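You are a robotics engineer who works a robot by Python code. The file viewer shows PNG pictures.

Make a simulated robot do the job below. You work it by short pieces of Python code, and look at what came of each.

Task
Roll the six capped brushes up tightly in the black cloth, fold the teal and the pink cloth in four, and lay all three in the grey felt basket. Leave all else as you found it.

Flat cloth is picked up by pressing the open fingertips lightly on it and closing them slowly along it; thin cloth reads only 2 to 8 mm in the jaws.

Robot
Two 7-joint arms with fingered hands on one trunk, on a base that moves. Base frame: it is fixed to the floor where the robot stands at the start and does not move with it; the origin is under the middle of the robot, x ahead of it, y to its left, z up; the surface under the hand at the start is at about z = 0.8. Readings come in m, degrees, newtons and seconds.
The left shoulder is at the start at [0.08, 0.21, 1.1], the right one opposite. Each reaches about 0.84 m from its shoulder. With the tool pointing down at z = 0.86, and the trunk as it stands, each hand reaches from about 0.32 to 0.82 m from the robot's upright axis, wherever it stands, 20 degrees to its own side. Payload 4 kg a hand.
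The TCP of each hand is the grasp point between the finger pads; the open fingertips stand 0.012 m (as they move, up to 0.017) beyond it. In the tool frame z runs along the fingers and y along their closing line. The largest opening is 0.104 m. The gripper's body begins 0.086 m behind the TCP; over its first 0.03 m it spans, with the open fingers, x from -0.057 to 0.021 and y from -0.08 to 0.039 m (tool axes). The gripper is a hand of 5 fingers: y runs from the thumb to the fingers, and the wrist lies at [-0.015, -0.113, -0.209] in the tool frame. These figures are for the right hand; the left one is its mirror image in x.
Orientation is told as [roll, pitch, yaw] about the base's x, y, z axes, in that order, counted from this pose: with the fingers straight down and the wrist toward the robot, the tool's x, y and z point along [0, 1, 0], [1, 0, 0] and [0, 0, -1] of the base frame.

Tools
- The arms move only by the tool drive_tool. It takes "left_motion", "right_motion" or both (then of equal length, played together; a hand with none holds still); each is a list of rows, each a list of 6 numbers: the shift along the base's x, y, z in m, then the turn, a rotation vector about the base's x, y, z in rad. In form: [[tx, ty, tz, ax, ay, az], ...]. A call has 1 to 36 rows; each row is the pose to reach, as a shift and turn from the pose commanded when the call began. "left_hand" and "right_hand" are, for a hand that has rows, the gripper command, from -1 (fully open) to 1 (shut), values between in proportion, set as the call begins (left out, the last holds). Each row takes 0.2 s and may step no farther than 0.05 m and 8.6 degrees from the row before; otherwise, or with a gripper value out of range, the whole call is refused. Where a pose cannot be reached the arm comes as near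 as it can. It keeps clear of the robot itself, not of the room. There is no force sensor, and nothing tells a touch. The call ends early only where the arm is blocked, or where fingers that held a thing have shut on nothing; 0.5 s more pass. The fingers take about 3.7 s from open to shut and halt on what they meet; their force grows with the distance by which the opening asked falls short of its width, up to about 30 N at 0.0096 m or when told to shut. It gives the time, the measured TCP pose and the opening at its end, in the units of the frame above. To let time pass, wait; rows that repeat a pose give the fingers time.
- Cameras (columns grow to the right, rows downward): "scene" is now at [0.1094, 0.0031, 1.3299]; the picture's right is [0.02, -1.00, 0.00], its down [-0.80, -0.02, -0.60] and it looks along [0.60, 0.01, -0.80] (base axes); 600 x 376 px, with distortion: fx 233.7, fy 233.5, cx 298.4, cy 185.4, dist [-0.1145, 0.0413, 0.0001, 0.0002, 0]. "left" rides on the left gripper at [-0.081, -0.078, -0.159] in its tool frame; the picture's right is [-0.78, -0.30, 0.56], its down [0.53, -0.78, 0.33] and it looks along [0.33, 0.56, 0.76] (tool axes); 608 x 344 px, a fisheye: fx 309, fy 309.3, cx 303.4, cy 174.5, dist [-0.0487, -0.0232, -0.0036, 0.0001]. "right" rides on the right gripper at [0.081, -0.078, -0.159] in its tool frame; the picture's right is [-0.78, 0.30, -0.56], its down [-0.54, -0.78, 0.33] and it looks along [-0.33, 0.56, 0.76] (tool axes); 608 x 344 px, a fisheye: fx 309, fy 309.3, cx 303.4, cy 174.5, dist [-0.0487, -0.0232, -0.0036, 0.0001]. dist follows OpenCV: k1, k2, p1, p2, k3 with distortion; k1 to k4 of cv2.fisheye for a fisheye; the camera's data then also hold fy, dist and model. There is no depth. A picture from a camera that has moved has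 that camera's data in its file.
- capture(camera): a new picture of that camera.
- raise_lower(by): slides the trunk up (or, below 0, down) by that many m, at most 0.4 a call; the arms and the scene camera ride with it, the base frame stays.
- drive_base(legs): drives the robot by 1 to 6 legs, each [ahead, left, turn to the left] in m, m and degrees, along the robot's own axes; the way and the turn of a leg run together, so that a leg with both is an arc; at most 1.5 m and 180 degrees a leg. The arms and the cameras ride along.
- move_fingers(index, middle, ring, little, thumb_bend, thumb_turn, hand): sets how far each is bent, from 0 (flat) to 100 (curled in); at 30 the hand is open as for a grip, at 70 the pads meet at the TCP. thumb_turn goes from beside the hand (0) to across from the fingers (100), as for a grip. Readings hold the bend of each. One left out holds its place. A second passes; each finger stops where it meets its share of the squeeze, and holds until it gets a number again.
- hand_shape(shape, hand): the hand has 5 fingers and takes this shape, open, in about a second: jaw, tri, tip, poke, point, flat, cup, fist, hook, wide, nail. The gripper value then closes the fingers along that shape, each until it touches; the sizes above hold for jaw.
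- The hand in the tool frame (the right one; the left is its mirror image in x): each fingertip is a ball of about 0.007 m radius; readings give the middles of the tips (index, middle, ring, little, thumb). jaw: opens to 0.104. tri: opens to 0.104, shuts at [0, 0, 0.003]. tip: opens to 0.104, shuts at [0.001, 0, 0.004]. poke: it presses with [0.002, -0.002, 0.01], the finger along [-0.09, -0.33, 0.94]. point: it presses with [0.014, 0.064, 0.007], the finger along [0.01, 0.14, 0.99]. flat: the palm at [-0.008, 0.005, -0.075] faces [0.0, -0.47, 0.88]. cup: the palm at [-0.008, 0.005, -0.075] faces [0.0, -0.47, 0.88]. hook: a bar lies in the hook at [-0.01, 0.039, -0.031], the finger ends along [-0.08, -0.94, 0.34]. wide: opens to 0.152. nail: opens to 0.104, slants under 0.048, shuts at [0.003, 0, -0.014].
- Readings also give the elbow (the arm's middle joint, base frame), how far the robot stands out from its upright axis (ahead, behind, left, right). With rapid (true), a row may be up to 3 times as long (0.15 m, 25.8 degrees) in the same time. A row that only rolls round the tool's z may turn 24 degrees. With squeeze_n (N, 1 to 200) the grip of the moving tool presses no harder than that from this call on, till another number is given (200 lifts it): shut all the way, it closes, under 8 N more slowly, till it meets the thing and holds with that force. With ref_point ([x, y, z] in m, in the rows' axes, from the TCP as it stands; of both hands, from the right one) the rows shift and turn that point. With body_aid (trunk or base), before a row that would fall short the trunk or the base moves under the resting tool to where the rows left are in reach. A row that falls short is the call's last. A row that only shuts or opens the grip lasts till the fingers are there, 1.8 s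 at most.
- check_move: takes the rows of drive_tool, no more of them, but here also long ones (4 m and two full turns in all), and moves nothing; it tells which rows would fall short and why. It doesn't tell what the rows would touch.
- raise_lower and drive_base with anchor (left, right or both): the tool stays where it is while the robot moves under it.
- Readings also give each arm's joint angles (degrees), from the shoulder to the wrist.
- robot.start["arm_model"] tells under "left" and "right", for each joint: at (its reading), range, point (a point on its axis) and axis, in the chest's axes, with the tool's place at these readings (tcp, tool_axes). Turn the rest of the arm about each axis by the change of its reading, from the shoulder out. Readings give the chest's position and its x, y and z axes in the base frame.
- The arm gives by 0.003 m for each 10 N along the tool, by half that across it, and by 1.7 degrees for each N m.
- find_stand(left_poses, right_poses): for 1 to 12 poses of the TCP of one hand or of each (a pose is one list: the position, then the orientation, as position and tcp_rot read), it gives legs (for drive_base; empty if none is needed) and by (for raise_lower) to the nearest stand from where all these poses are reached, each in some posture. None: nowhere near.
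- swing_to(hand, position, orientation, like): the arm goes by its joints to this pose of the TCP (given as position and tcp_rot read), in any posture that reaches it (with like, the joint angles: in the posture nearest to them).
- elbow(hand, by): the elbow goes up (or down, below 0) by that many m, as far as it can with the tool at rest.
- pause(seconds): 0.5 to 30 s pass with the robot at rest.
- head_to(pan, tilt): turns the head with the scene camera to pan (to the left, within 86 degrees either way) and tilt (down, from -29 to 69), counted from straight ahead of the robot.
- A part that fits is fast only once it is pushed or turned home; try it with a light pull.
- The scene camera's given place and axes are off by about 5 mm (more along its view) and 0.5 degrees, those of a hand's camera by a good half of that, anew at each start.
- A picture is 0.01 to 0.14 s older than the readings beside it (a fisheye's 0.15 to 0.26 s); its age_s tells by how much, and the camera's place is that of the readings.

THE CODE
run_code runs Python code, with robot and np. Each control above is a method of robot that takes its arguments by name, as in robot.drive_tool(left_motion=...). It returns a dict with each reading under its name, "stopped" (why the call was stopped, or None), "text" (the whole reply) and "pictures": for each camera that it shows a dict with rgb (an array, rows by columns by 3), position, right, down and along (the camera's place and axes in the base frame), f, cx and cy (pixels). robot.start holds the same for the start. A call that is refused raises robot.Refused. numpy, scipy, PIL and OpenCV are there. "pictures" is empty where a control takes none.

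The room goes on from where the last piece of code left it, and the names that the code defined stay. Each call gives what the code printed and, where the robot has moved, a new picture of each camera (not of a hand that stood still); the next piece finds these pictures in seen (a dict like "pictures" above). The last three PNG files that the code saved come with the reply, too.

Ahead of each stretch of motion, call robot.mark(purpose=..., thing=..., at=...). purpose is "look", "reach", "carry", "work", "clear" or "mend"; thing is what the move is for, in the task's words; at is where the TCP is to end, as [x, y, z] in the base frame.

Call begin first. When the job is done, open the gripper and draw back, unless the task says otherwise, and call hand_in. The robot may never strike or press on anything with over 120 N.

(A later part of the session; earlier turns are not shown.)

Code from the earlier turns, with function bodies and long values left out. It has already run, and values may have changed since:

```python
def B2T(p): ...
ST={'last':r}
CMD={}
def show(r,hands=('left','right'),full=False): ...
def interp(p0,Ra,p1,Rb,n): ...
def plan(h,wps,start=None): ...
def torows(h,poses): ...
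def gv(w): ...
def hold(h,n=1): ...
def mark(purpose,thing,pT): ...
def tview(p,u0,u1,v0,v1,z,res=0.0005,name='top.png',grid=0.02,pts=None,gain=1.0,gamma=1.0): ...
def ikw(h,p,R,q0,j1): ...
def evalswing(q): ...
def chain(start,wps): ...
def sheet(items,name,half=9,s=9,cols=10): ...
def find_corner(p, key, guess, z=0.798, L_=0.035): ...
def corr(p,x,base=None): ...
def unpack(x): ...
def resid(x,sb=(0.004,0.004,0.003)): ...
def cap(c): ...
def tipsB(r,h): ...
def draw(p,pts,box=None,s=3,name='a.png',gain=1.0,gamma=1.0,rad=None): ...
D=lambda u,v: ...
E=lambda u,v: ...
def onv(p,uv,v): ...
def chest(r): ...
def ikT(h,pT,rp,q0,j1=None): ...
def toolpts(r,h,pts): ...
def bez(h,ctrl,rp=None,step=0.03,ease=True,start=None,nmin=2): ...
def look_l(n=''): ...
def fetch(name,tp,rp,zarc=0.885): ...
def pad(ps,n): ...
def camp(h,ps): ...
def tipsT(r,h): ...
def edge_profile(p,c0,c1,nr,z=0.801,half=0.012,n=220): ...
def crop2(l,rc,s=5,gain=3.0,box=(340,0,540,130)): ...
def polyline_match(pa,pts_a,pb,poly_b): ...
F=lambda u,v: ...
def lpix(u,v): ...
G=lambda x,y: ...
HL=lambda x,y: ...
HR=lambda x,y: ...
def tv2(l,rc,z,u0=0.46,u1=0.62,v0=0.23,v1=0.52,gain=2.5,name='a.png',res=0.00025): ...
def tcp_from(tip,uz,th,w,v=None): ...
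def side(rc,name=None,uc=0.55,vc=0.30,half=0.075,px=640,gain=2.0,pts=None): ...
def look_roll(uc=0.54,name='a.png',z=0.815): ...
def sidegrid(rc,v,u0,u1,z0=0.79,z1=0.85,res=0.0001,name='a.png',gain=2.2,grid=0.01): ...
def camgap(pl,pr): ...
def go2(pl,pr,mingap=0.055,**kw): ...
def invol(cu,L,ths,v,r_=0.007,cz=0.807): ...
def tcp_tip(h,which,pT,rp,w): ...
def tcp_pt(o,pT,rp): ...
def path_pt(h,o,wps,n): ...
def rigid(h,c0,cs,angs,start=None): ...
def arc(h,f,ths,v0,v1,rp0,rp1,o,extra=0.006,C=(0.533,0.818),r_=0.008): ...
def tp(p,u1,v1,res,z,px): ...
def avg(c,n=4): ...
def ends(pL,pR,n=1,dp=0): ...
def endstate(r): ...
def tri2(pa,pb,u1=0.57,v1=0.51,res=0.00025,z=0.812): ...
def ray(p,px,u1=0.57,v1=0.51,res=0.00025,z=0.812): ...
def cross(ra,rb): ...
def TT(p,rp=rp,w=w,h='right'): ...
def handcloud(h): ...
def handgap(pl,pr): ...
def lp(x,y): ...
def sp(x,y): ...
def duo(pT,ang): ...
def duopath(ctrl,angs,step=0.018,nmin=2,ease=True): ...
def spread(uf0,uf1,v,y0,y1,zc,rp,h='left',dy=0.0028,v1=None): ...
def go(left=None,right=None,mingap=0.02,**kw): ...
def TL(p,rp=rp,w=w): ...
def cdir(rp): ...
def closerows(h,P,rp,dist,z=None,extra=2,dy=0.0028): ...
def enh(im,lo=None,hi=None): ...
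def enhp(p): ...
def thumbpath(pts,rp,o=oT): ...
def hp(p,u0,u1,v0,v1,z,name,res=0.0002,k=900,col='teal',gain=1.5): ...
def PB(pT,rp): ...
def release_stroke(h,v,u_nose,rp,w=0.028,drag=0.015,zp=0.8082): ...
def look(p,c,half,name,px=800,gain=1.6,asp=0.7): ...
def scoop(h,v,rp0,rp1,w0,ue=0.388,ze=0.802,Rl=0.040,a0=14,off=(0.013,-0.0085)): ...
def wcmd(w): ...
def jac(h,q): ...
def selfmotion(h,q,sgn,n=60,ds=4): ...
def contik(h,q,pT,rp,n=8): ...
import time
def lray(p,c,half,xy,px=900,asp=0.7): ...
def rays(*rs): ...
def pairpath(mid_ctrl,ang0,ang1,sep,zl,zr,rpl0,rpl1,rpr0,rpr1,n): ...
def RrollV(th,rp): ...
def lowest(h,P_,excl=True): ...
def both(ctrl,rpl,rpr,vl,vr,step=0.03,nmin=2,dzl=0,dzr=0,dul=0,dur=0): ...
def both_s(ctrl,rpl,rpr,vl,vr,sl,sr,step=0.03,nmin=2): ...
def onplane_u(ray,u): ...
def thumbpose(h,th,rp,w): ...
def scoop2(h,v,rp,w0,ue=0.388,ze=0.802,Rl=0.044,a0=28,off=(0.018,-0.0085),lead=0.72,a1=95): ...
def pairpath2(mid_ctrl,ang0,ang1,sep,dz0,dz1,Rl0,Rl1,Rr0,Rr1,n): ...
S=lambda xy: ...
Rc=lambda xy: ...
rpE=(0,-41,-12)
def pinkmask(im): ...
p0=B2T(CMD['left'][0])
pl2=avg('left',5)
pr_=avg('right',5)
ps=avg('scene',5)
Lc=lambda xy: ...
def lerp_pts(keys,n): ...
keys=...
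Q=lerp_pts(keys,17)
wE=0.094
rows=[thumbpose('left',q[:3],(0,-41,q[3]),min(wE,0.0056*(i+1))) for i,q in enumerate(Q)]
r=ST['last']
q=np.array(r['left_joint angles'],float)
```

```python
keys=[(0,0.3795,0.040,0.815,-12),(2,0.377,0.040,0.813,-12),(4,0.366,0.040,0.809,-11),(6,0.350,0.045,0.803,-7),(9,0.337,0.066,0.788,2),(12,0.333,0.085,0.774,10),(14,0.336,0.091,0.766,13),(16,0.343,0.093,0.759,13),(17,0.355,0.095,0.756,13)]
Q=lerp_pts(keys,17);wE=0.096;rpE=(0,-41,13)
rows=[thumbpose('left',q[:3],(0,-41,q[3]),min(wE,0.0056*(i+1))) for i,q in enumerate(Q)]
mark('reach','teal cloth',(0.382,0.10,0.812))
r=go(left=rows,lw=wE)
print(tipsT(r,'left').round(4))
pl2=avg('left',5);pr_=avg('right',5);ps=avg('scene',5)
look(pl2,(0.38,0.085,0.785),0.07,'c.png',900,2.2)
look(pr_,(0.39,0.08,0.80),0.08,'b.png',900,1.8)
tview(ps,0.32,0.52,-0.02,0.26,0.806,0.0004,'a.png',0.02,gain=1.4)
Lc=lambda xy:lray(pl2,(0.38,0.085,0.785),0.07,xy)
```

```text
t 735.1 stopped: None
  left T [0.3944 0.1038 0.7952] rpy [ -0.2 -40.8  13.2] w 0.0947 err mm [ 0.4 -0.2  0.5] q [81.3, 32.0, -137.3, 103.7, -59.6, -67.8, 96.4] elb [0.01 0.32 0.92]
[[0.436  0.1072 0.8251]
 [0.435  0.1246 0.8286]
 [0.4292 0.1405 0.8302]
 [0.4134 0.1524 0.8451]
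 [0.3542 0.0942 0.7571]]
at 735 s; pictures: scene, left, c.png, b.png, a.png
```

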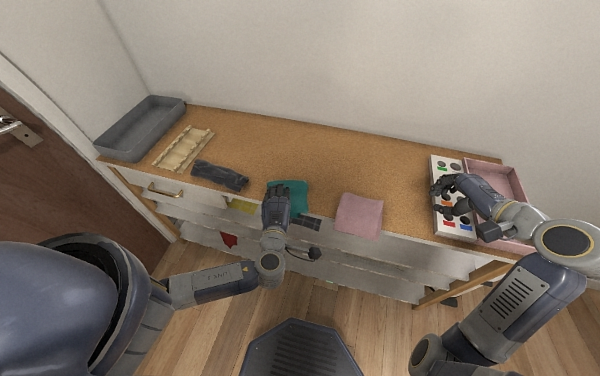

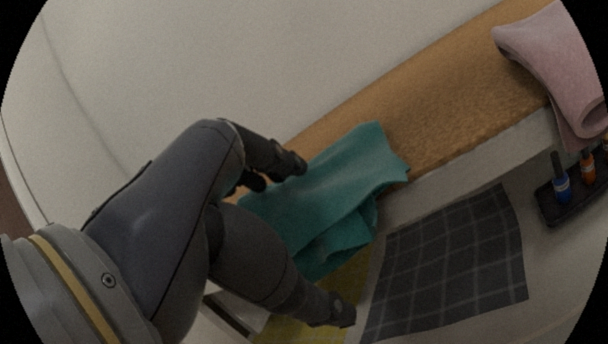

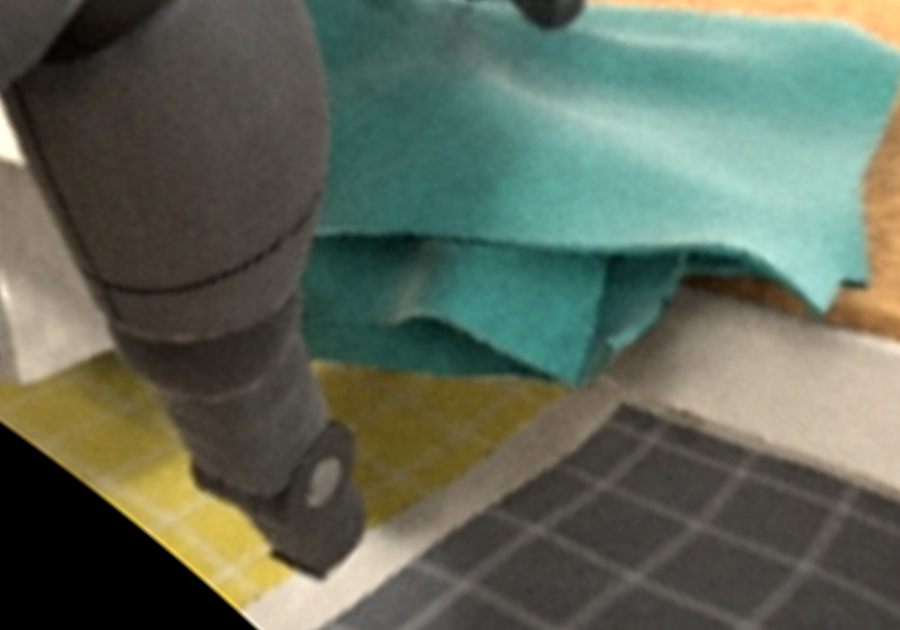

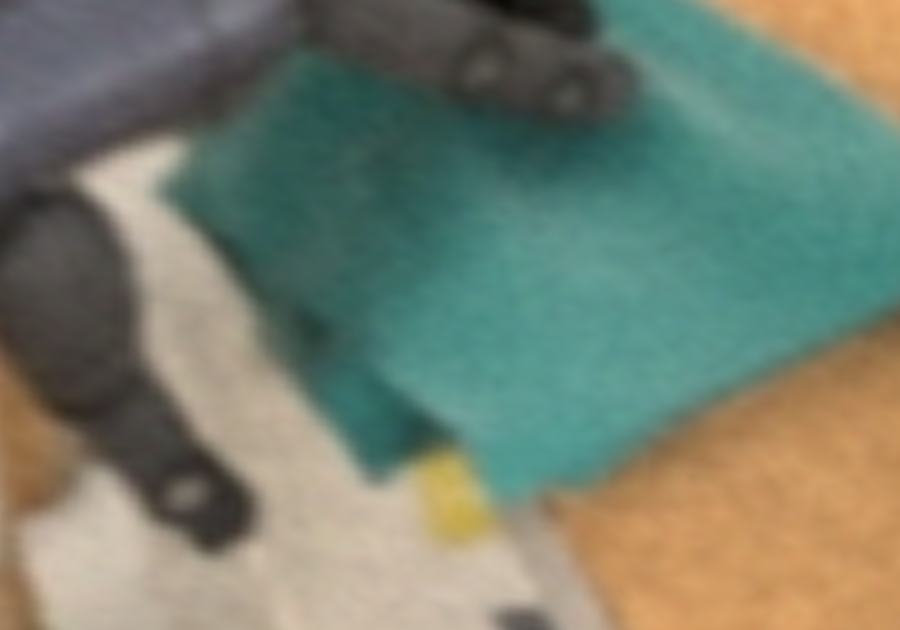

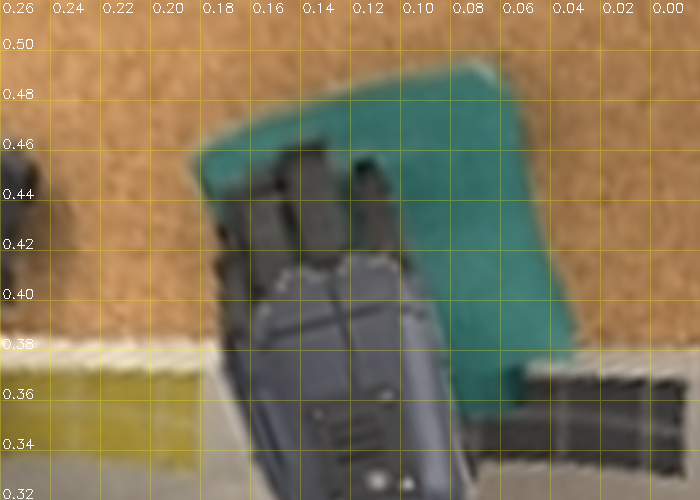

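```python
Rc=lambda xy:lray(pr_,(0.39,0.08,0.80),0.08,xy)
print('top inner',rays(Lc((572,383)),Rc((378,480))))
print('top outer',rays(Lc((820,313)),Rc((508,503))))
print('bottom outer',rays(Lc((866,283)),Rc((580,490))))
print('top outer hem',rays(Lc((330,235)),Rc((290,295))),rays(Lc((450,235)),Rc((350,345))))
for nm,xy in (('bottom hem',(330,362)),('top inner hem',(330,322)),('top outer hem',(330,235))):
    print(nm,[onplane_u(Lc(xy),u).tolist() for u in (0.36,0.37,0.38)])
```

```text
top inner (array([0.3671, 0.0546, 0.7893]), [0.0002, 0.0002])
top outer (array([0.3801, 0.0281, 0.8023]), [0.0005, 0.0005])
bottom outer (array([0.3922, 0.0268, 0.8022]), [0.0004, 0.0004])
top outer hem (array([0.3651, 0.0953, 0.8005]), [0.0002, 0.0002]) (array([0.3695, 0.076 , 0.8032]), [0.0011, 0.0011])
bottom hem [[0.36, 0.0918, 0.7831], [0.37, 0.1017, 0.7752], [0.38, 0.1116, 0.7674]]
top inner hem [[0.36, 0.0913, 0.7898], [0.37, 0.1012, 0.7827], [0.38, 0.111, 0.7755]]
top outer hem [[0.36, 0.0904, 0.8036], [0.37, 0.1002, 0.7978], [0.38, 0.11, 0.792]]
at 735 s; pictures: none, as the robot has not moved
```

```python
pre=[thumbpose('left',t,rpE,0.095) for t in ((0.368,0.098,0.756),(0.379,0.101,0.757))]
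keys=[(0,0.379,0.101,0.757),(3,0.380,0.101,0.766),(6,0.379,0.101,0.777),(9,0.377,0.1005,0.788),(12,0.376,0.100,0.799),(14,0.377,0.100,0.805),(16,0.379,0.1005,0.807),(19,0.379,0.1005,0.807)]
Q=lerp_pts(keys,18)
rows=[thumbpose('left',q,rpE,max(0,0.095-0.0056*(i+1))) for i,q in enumerate(Q)]
print([B2T(p+R@np.array((0,max(0,0.095-0.0056*(i+1))/2+0.0075,0.004))).round(3)[[0,2]].tolist() for i,(p,R) in enumerate(rows)])
r=go(left=pre,quiet=True)
r=go(left=rows,lw=0,squeeze_n=18)
print(tipsT(r,'left').round(4))
pl2=avg('left',5);pr_=avg('right',5)
look(pl2,(0.38,0.085,0.805),0.06,'c.png',900,2.2)
look(pr_,(0.39,0.08,0.80),0.08,'b.png',900,1.8)
```

```text
[[0.457, 0.828], [0.453, 0.827], [0.45, 0.827], [0.445, 0.827], [0.441, 0.827], [0.436, 0.827], [0.431, 0.827], [0.427, 0.827], [0.422, 0.827], [0.417, 0.827], [0.413, 0.827], [0.408, 0.827], [0.405, 0.826], [0.401, 0.825], [0.398, 0.823], [0.395, 0.82], [0.391, 0.816], [0.391, 0.816]]
t 739.9 stopped: None
  left T [0.3835 0.1016 0.8153] rpy [ -0.2 -40.9  13.2] w 0.0192 err mm [0.5 0.2 0.8] q [82.5, 32.9, -139.0, 108.5, -58.7, -70.4, 93.3] elb [0.01 0.32 0.92]
[[0.4263 0.1052 0.8456]
 [0.3874 0.1141 0.8128]
 [0.3783 0.1287 0.8159]
 [0.3694 0.1418 0.8262]
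 [0.3799 0.0995 0.8063]]
at 741 s; pictures: scene, left, c.png, b.png
```

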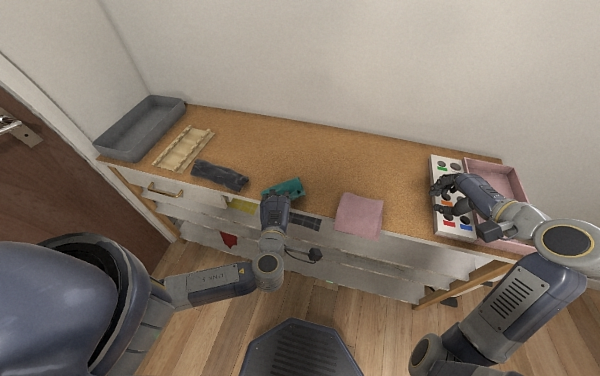

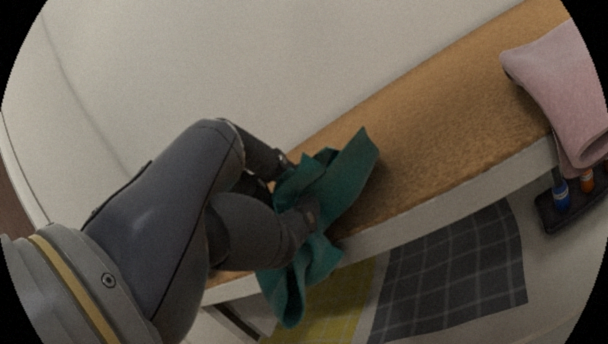

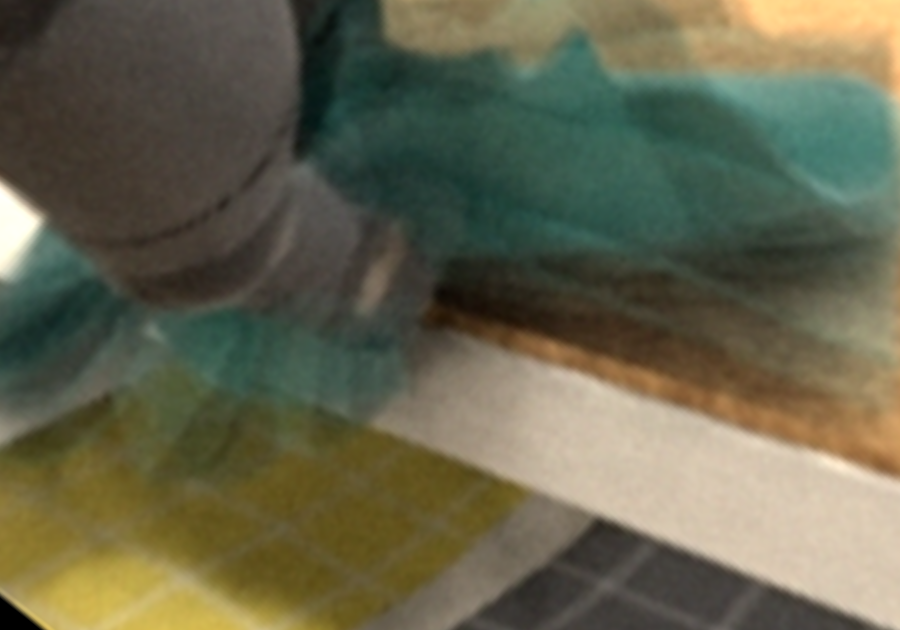

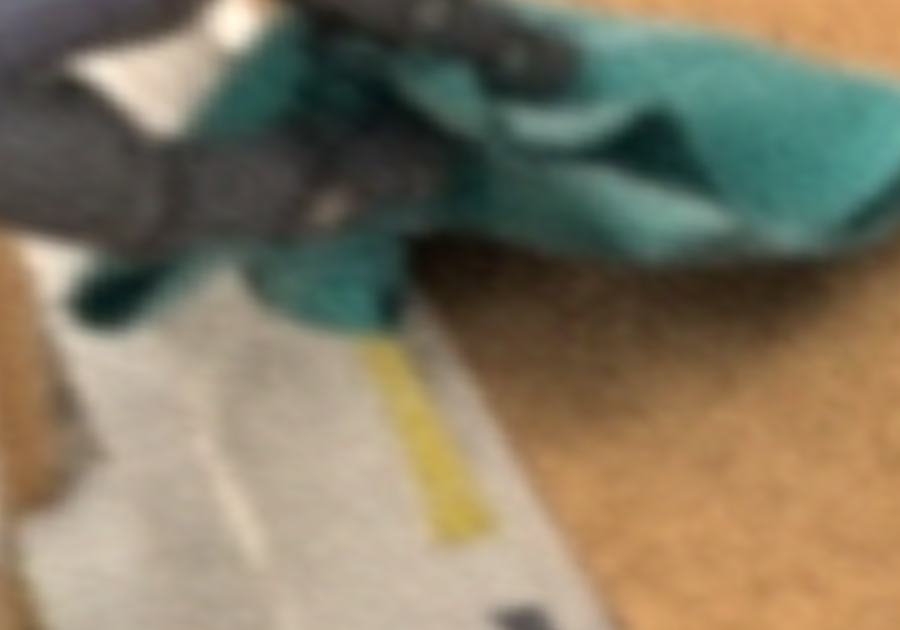

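```python
time.sleep(1.5)
pl2=avg('left',3);pr_=avg('right',3);ps=avg('scene',3)
look(pl2,(0.39,0.09,0.81),0.09,'c.png',900,2.2)
look(pr_,(0.40,0.09,0.81),0.11,'b.png',900,1.8)
look(ps,(0.41,0.10,0.81),0.11,'a.png',900,1.5)
print(r['text'])
```

```text
time_s: 739.9
left_position: [0.3931, 0.0534, 0.8153]
left_tcp_rot: [-0.2, -40.9, 6.1]
left_grip_width: 0.0192
left_shape: jaw
left_bend: [34.0, 70.0, 71.0, 72.0, 70.0, 100.0]
left_fingertips: [[-0.0062, 0.052, 0.005], [0.0113, 0.0034, 0.0062], [0.0276, 0.0012, 0.0002], [0.0423, 0.0037, -0.0113], [-0.0012, -0.0089, 0.0042]]
left_joint angles: [82.5, 32.9, -139.0, 108.5, -58.7, -70.4, 93.3]
left_elbow: [0.05, 0.321, 0.917]
right_position: [0.3635, -0.3172, 0.9596]
right_tcp_rot: [12.3, -21.9, 10.7]
right_grip_width: 0.0201
right_shape: jaw
right_bend: [63.0, 63.0, 63.0, 63.0, 62.0, 100.0]
right_fingertips: [[0.0056, 0.0155, 0.0033], [-0.0117, 0.0166, 0.0034], [-0.0285, 0.0161, -0.0003], [-0.0425, 0.0186, -0.0116], [-0.0004, -0.017, 0.0027]]
right_joint angles: [23.1, 18.3, 2.5, 119.1, 44.0, -91.6, -20.5]
right_elbow: [0.0369, -0.306, 0.87]
left joints allow a turn about the tool's z of: [100.0, -150.0]
trunk travel left (down, up): [-0.537, 0.303]
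robot x, y, heading: [-0.0823, -0.0508, -6.6]
stands out: [0.52, 0.27, 0.46, 0.38]
chest position: [-0.082, -0.0519, 1.1611]
chest axes: [[0.9934, -0.1151, -0.0016], [0.1151, 0.9934, -0.0001], [0.0016, -0.0001, 1.0]]
head pan, tilt: [15.0, 52.1]
at 741 s; pictures: c.png, b.png, a.png
```

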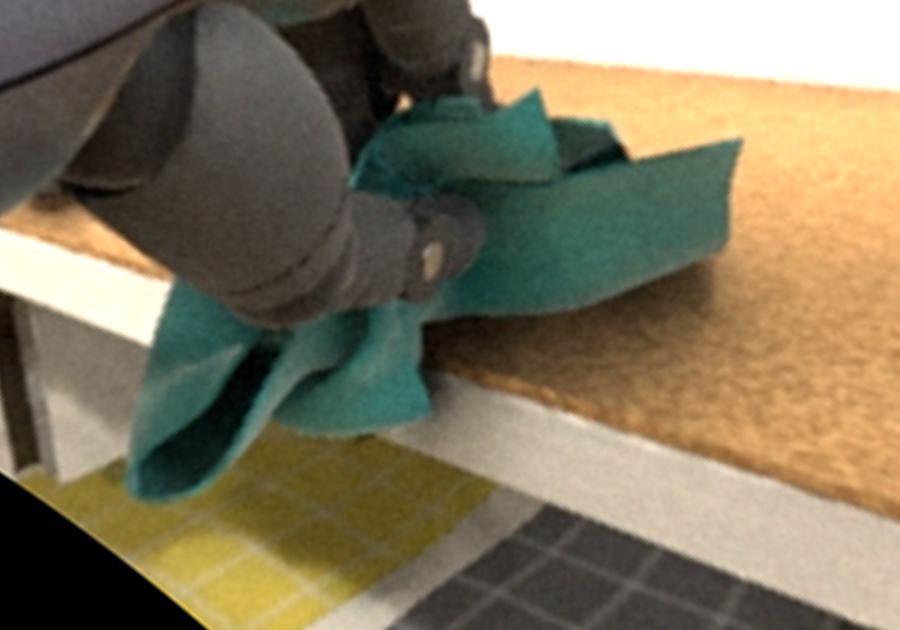

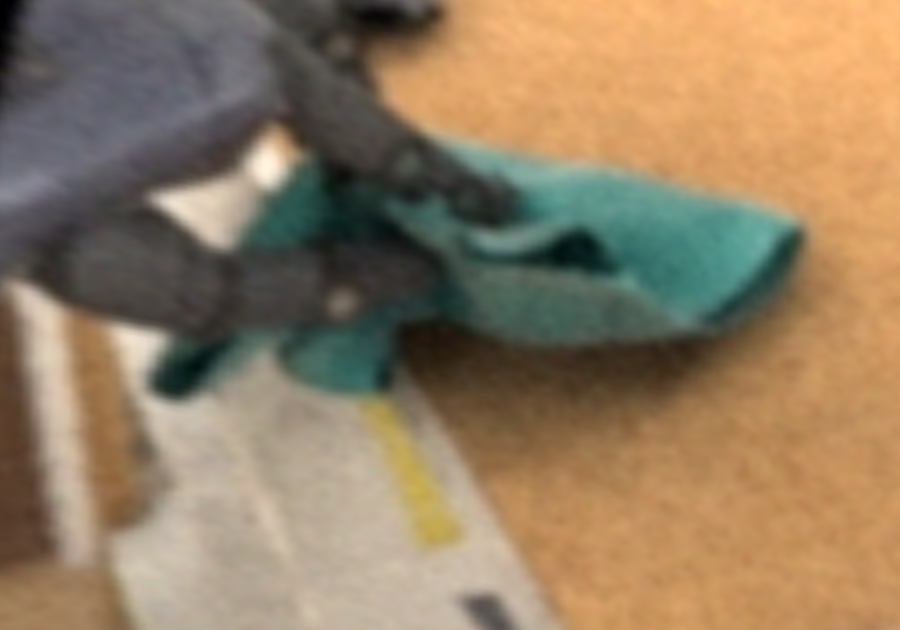

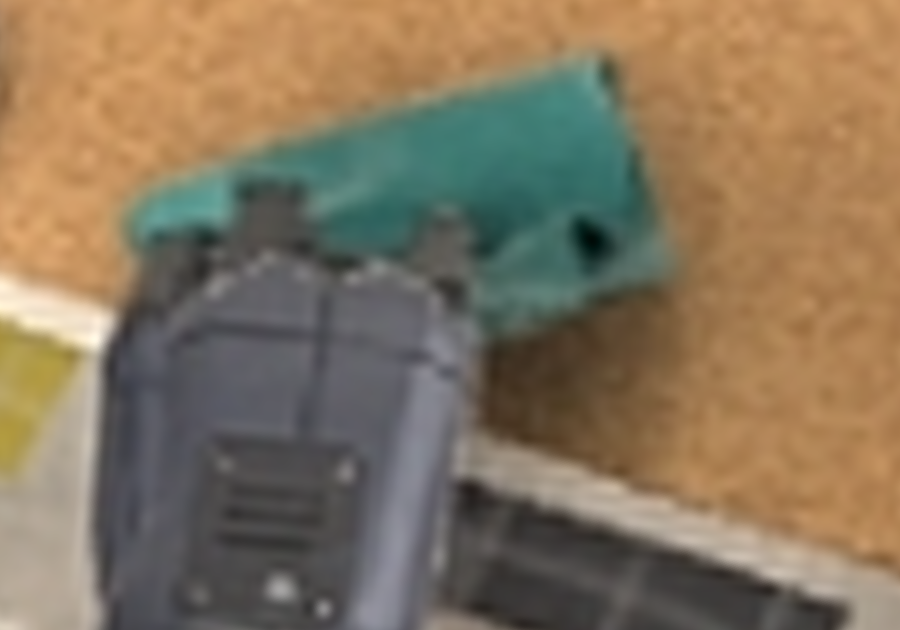

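```python
ps=avg('scene',8);pl2=avg('left',6);pr_=avg('right',8)
tview(ps,0.30,0.52,-0.02,0.26,0.81,0.0004,'a.png',0.02,gain=1.4)
look(pl2,(0.385,0.10,0.805),0.075,'c.png',1100,2.6)
look(pr_,(0.40,0.09,0.81),0.085,'b.png',1000,2.0)
```

```text
at 741 s; pictures: a.png, c.png, b.png
```

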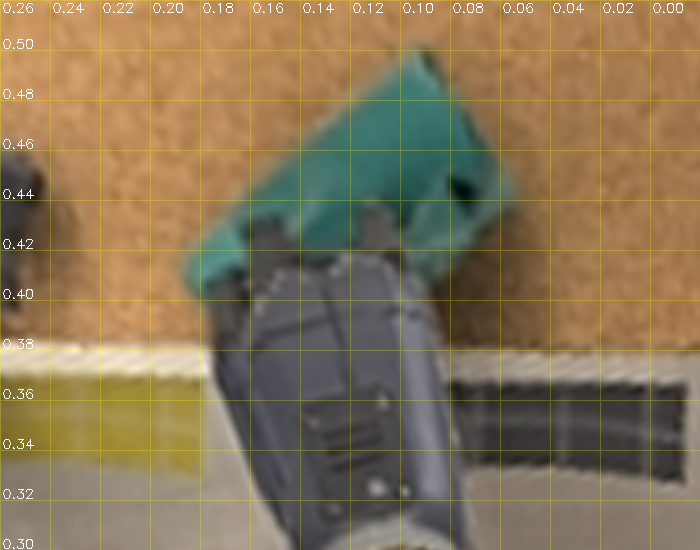

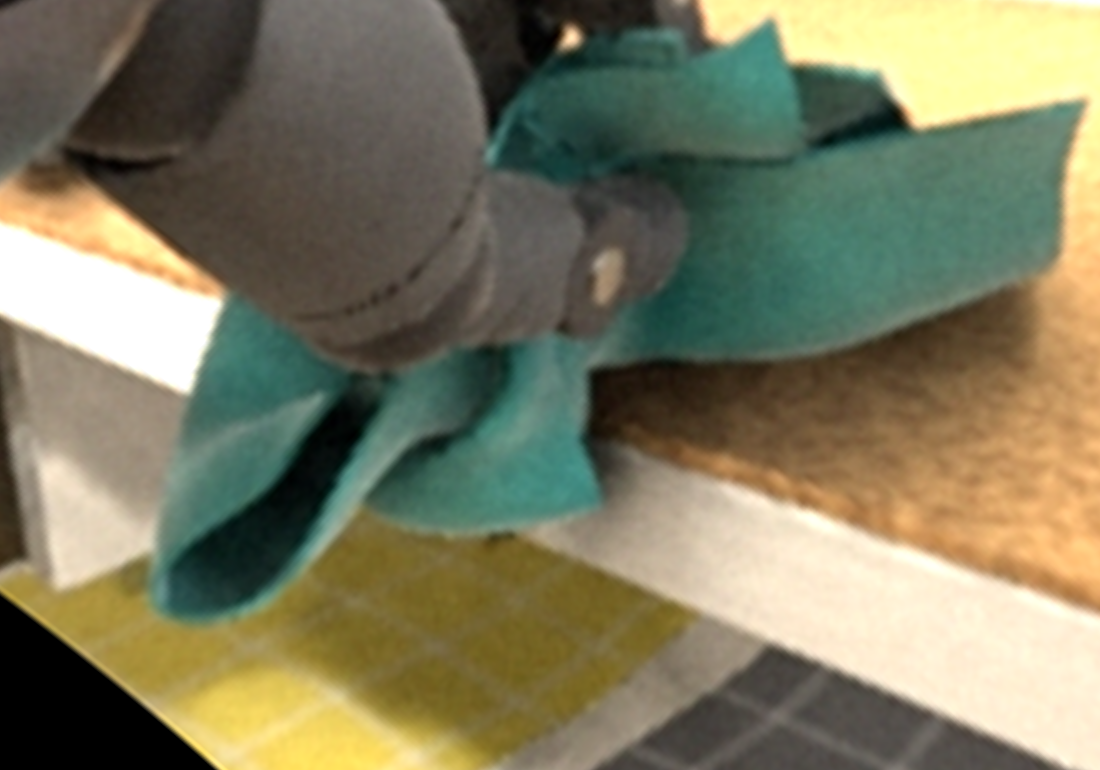

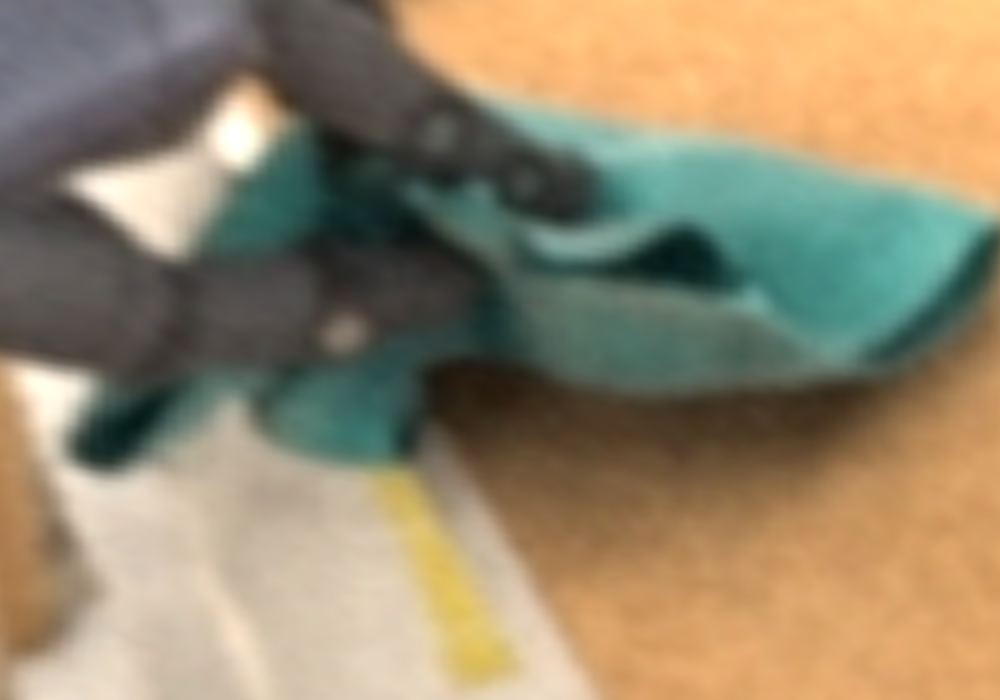

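```python
mark('mend','teal cloth',(0.383,0.1015,0.815))
r=robot.move_fingers(hand='left',index=70,middle=70,ring=70,little=70,thumb_bend=70,thumb_turn=100);show(r,('left',),True)
time.sleep(1.0)
ps=avg('scene',4);pl2=avg('left',4);pr_=avg('right',4)
tview(ps,0.30,0.52,-0.02,0.26,0.81,0.0004,'a.png',0.02,gain=1.4)
look(pl2,(0.385,0.10,0.805),0.075,'c.png',1000,2.6)
look(pr_,(0.40,0.09,0.81),0.085,'b.png',900,2.0)
```

```text
t 742.1 stopped: None
  left T [0.3835 0.1013 0.8151] rpy [ -0.2 -40.9  13.2] w 0.0131 err mm [ 0.6 -0.1  0.6] q [82.5, 32.8, -139.0, 108.5, -58.7, -70.3, 93.4] elb [0.01 0.32 0.92]
    tips [[-0.0062, 0.0188, 0.0083], [0.0111, 0.007, 0.0036], [0.0272, 0.0078, 0.0004], [0.0425, 0.0102, -0.012], [-0.0001, -0.0081, 0.0034]] [55.0, 70.0, 69.0, 70.0, 71.0, 100.0]
at 742 s; pictures: scene, left, a.png, c.png, b.png
```

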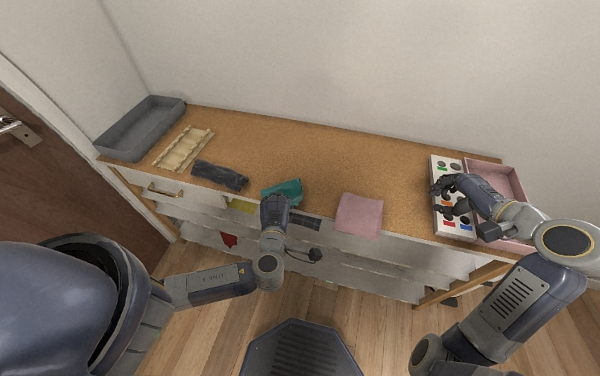

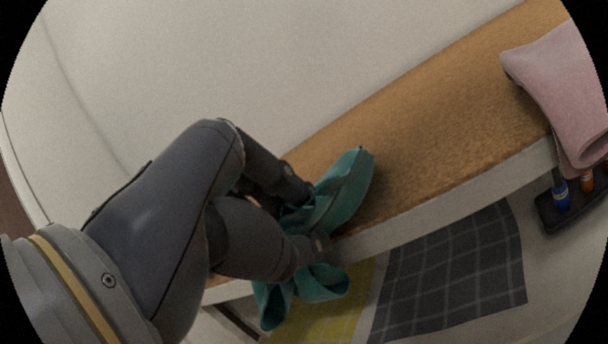

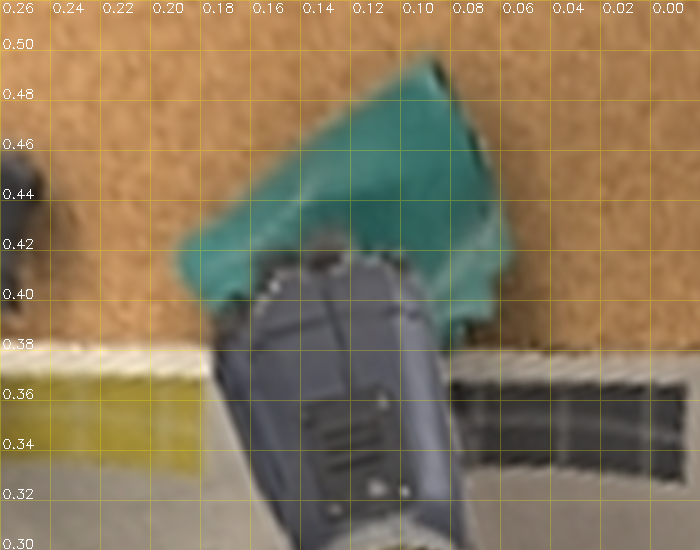

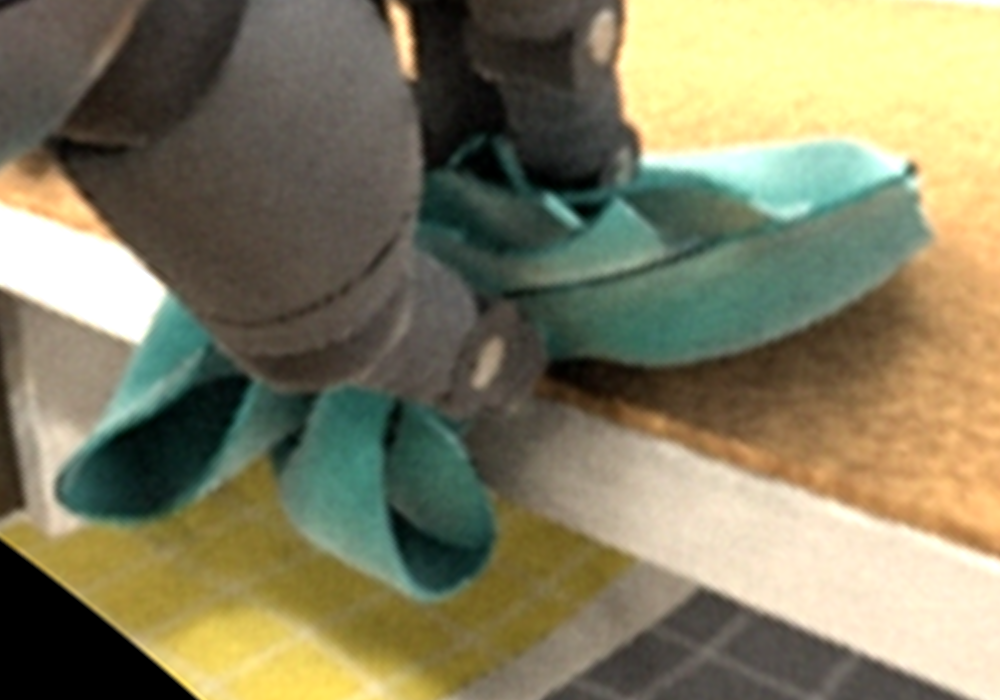

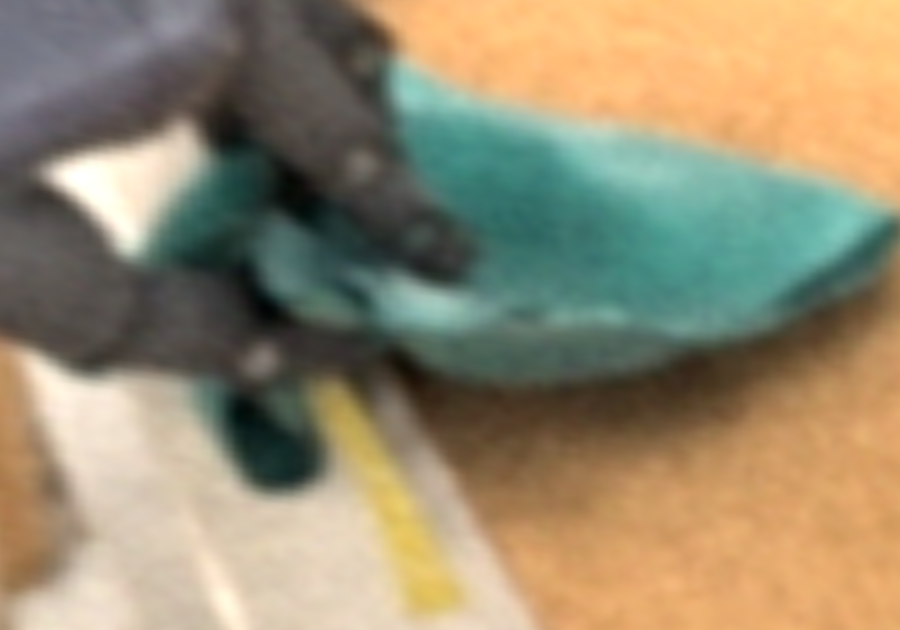

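```python
th=(0.379,0.1005,0.807)
rows=[thumbpose('left',th,rpE,min(0.055,0.006+0.0056*(i+1))) for i in range(9)]
r=go(left=rows,lw=0.055,full=True)
time.sleep(1.0)
ps=avg('scene',4);pl2=avg('left',4);pr_=avg('right',4)
tview(ps,0.30,0.52,-0.02,0.26,0.81,0.0004,'a.png',0.02,gain=1.4)
look(pl2,(0.385,0.10,0.805),0.075,'c.png',1000,2.6)
look(pr_,(0.40,0.09,0.81),0.085,'b.png',900,2.0)
```

```text
t 744.4 stopped: None
  left T [0.4032 0.1064 0.8327] rpy [ -0.2 -40.8  13.2] w 0.0547 err mm [0.1 0.3 0.1] q [80.8, 31.9, -132.1, 109.6, -54.9, -67.3, 88.1] elb [0.01 0.32 0.91]
    tips [[-0.0056, 0.0344, 0.0044], [0.0111, 0.0351, 0.0044], [0.0274, 0.0346, 0.0], [0.0423, 0.037, -0.0122], [0.0002, -0.0357, 0.0035]] [49.0, 49.0, 49.0, 49.0, 48.0, 100.0]
at 744 s; pictures: scene, left, a.png, c.png, b.png
```

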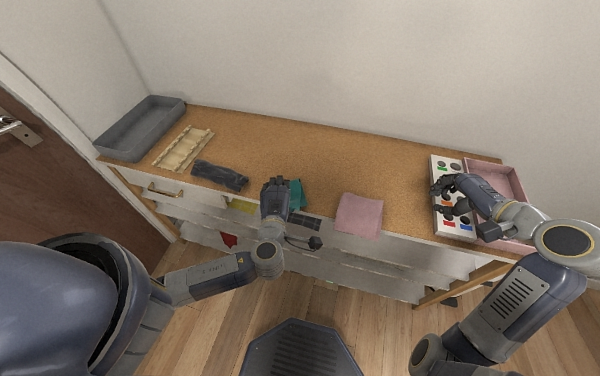

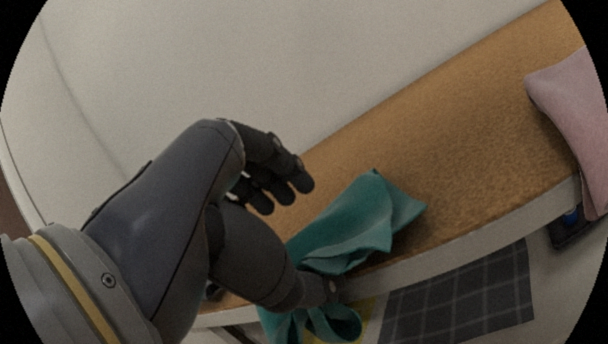

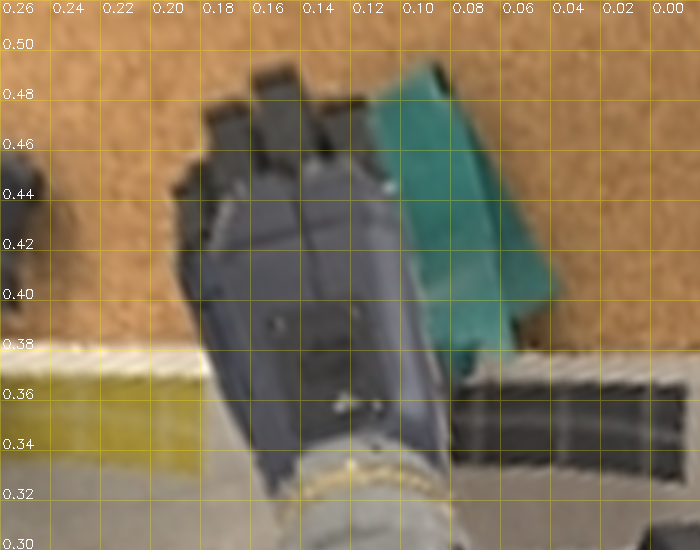

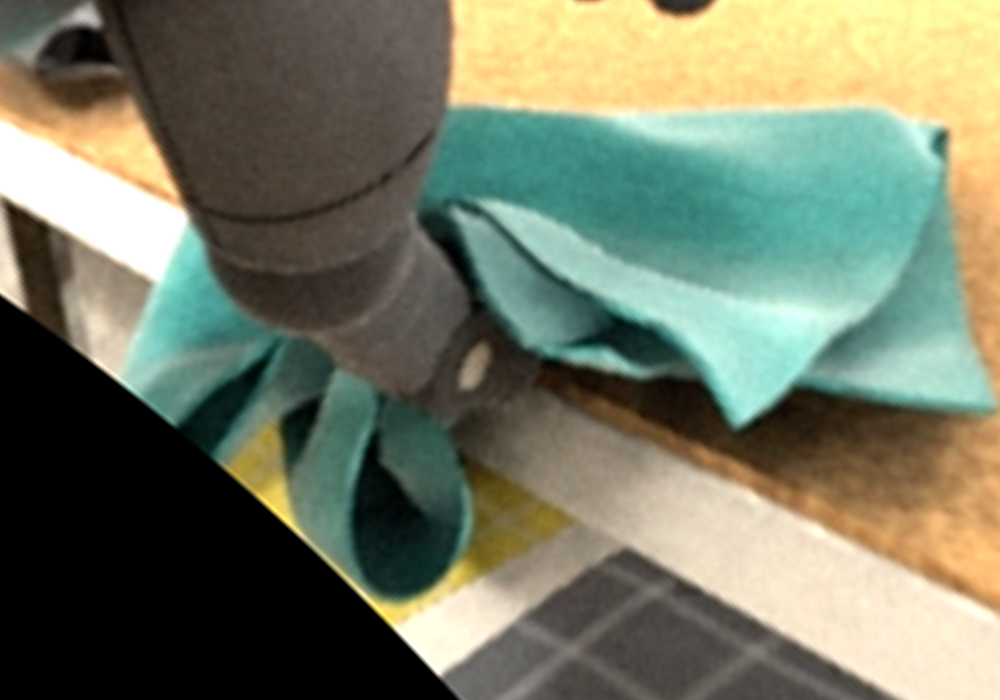

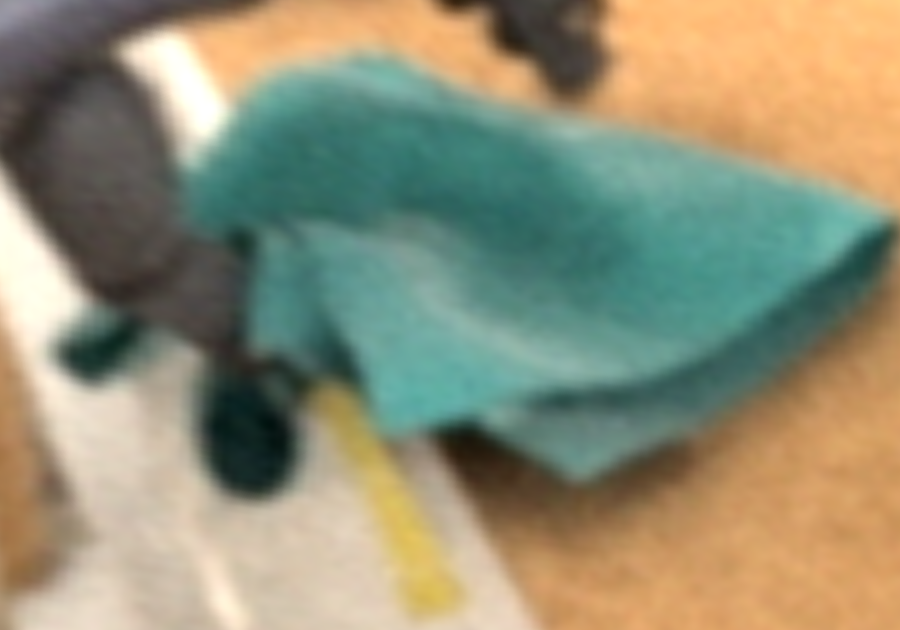

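```python
n=12
rows=[]
for i in range(n):
    s=min(1,(i+1)/5);rp=(0,-41,13+15*s);w=max(0,0.055-0.0056*(i+1))
    rows.append(thumbpose('left',(0.379+0.003*s,0.1005+0.003*s,0.807+0.004*s),rp,w))
rpE=(0,-41,28)
print(robot.check_move(left_motion=torows('left',rows))['text'].split('\n')[0],lowest('left',rows).round(3))
r=go(left=rows,lw=0,squeeze_n=12,full=True)
time.sleep(1.0)
ps=avg('scene',4);pl2=avg('left',4);pr_=avg('right',4)
tview(ps,0.30,0.52,-0.02,0.26,0.81,0.0004,'a.png',0.02,gain=1.4)
look(pl2,(0.385,0.10,0.805),0.075,'c.png',1000,2.6)
look(pr_,(0.40,0.09,0.81),0.085,'b.png',900,2.0)
```

```text
every row is in reach [0.817 0.816 0.815 0.814 0.813 0.811 0.809 0.807 0.806 0.804 0.804 0.804]
t 747.2 stopped: None
  left T [0.3861 0.1055 0.8192] rpy [ -0.1 -41.1  27.9] w 0.0 err mm [0.5 0.1 0.7] q [77.8, 19.2, -130.8, 103.1, -63.6, -82.3, 88.2] elb [0.01 0.26 0.88]
    tips [[-0.0056, 0.0026, 0.0038], [0.0107, 0.0027, 0.0049], [0.0268, 0.0002, 0.0015], [0.0417, 0.0008, -0.012], [0.0003, -0.0131, 0.0045]] [70.0, 70.0, 72.0, 72.0, 70.0, 100.0]
at 747 s; pictures: scene, left, a.png, c.png, b.png
```

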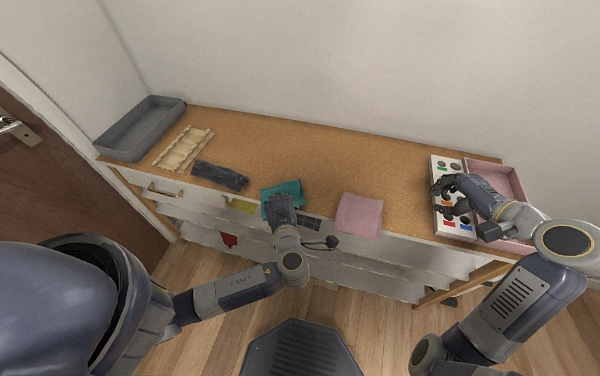

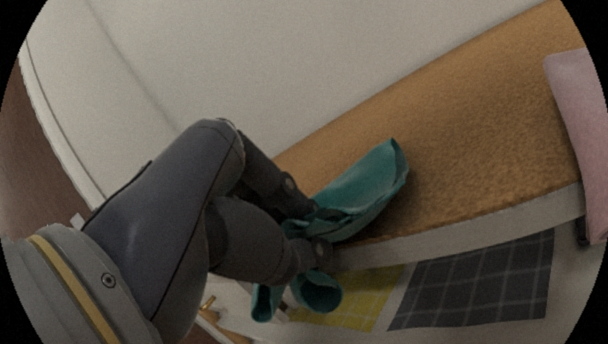

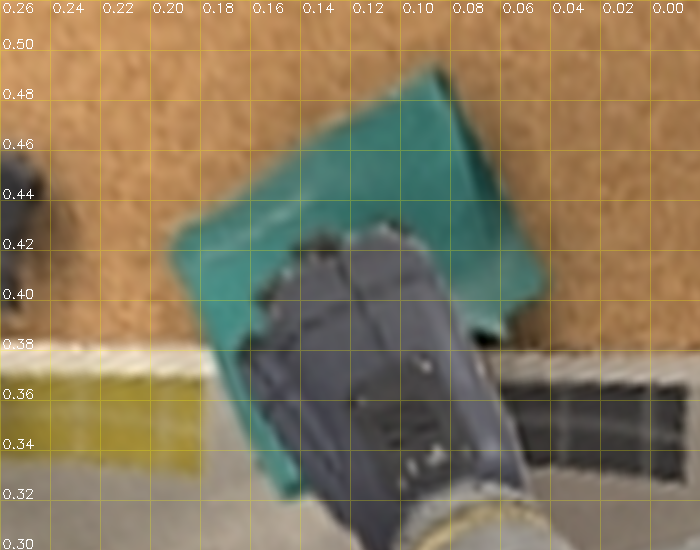

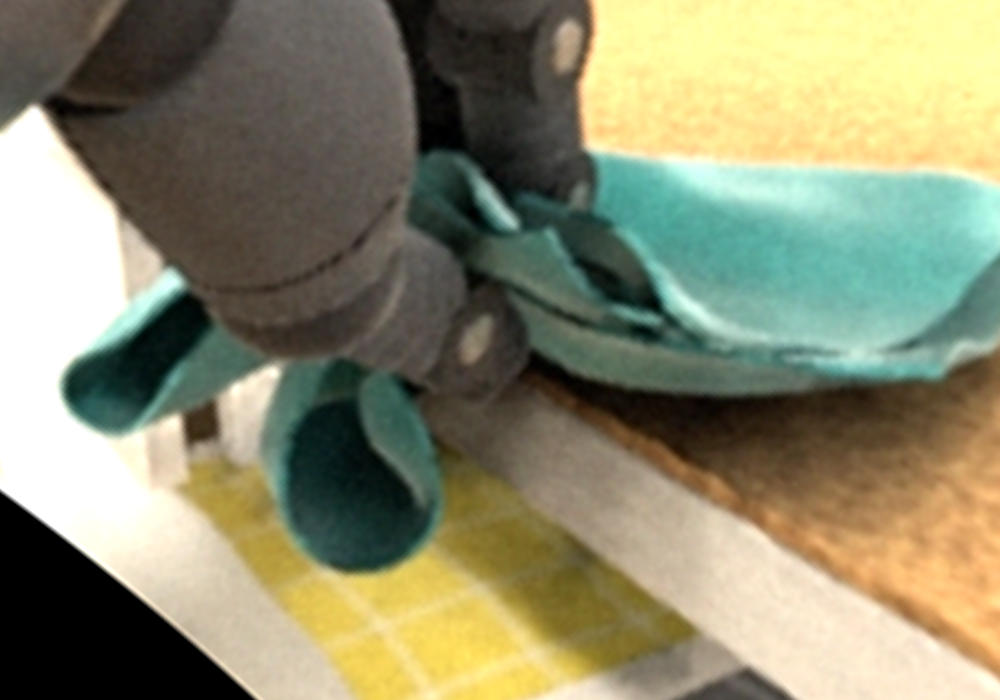

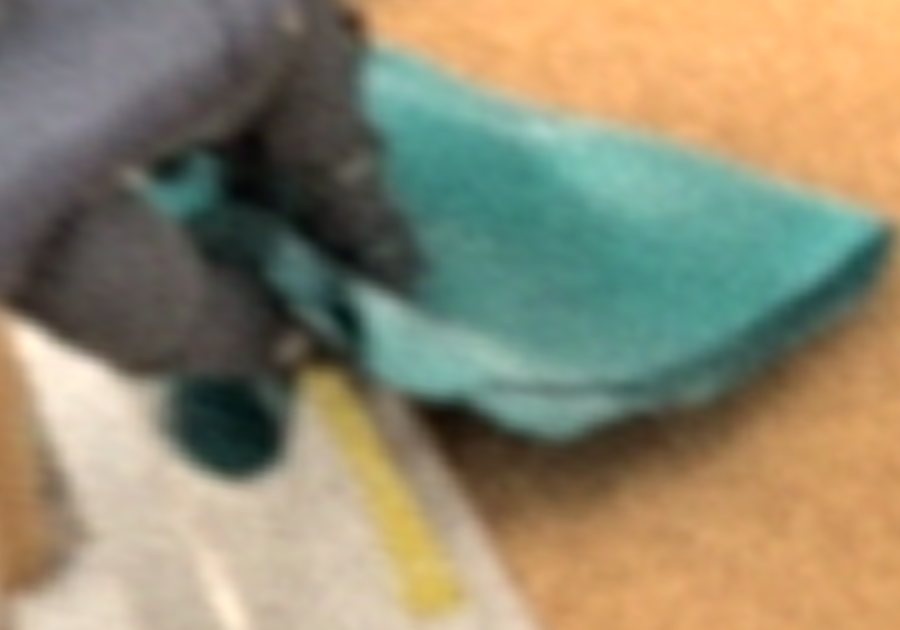

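```python
mark('carry','teal cloth',(0.45,0.11,0.96))
mv=bez('left',[(0.388,0.106,0.87),(0.42,0.108,0.94),(0.46,0.11,0.96)],(0,-15,15),0.025)
print(robot.check_move(left_motion=torows('left',mv))['text'].split('\n')[0])
r=go(left=mv,full=True)
time.sleep(1.5)
ps=avg('scene',4);pl2=avg('left',4);pr_=avg('right',4)
cS=(0.46,0.11,0.91)
look(ps,cS,0.11,'a.png',900,1.6)
look(pl2,cS,0.10,'c.png',900,2.2)
look(pr_,cS,0.11,'b.png',900,2.0)
```

```text
every row is in reach
t 750.0 stopped: None
  left T [0.4608 0.1096 0.9609] rpy [  0.1 -15.1  14.7] w 0.0 err mm [ 0.8 -0.4  0.9] q [31.7, 44.7, -58.2, 111.8, 2.0, -97.0, 47.0] elb [0.16 0.27 0.94]
    tips [[-0.0065, 0.0014, 0.0039], [0.0116, 0.0034, 0.0056], [0.0268, 0.0002, 0.0015], [0.0417, 0.0008, -0.012], [0.0003, -0.0131, 0.0045]] [70.0, 70.0, 72.0, 72.0, 70.0, 100.0]
at 751 s; pictures: scene, left, a.png, c.png, b.png
```

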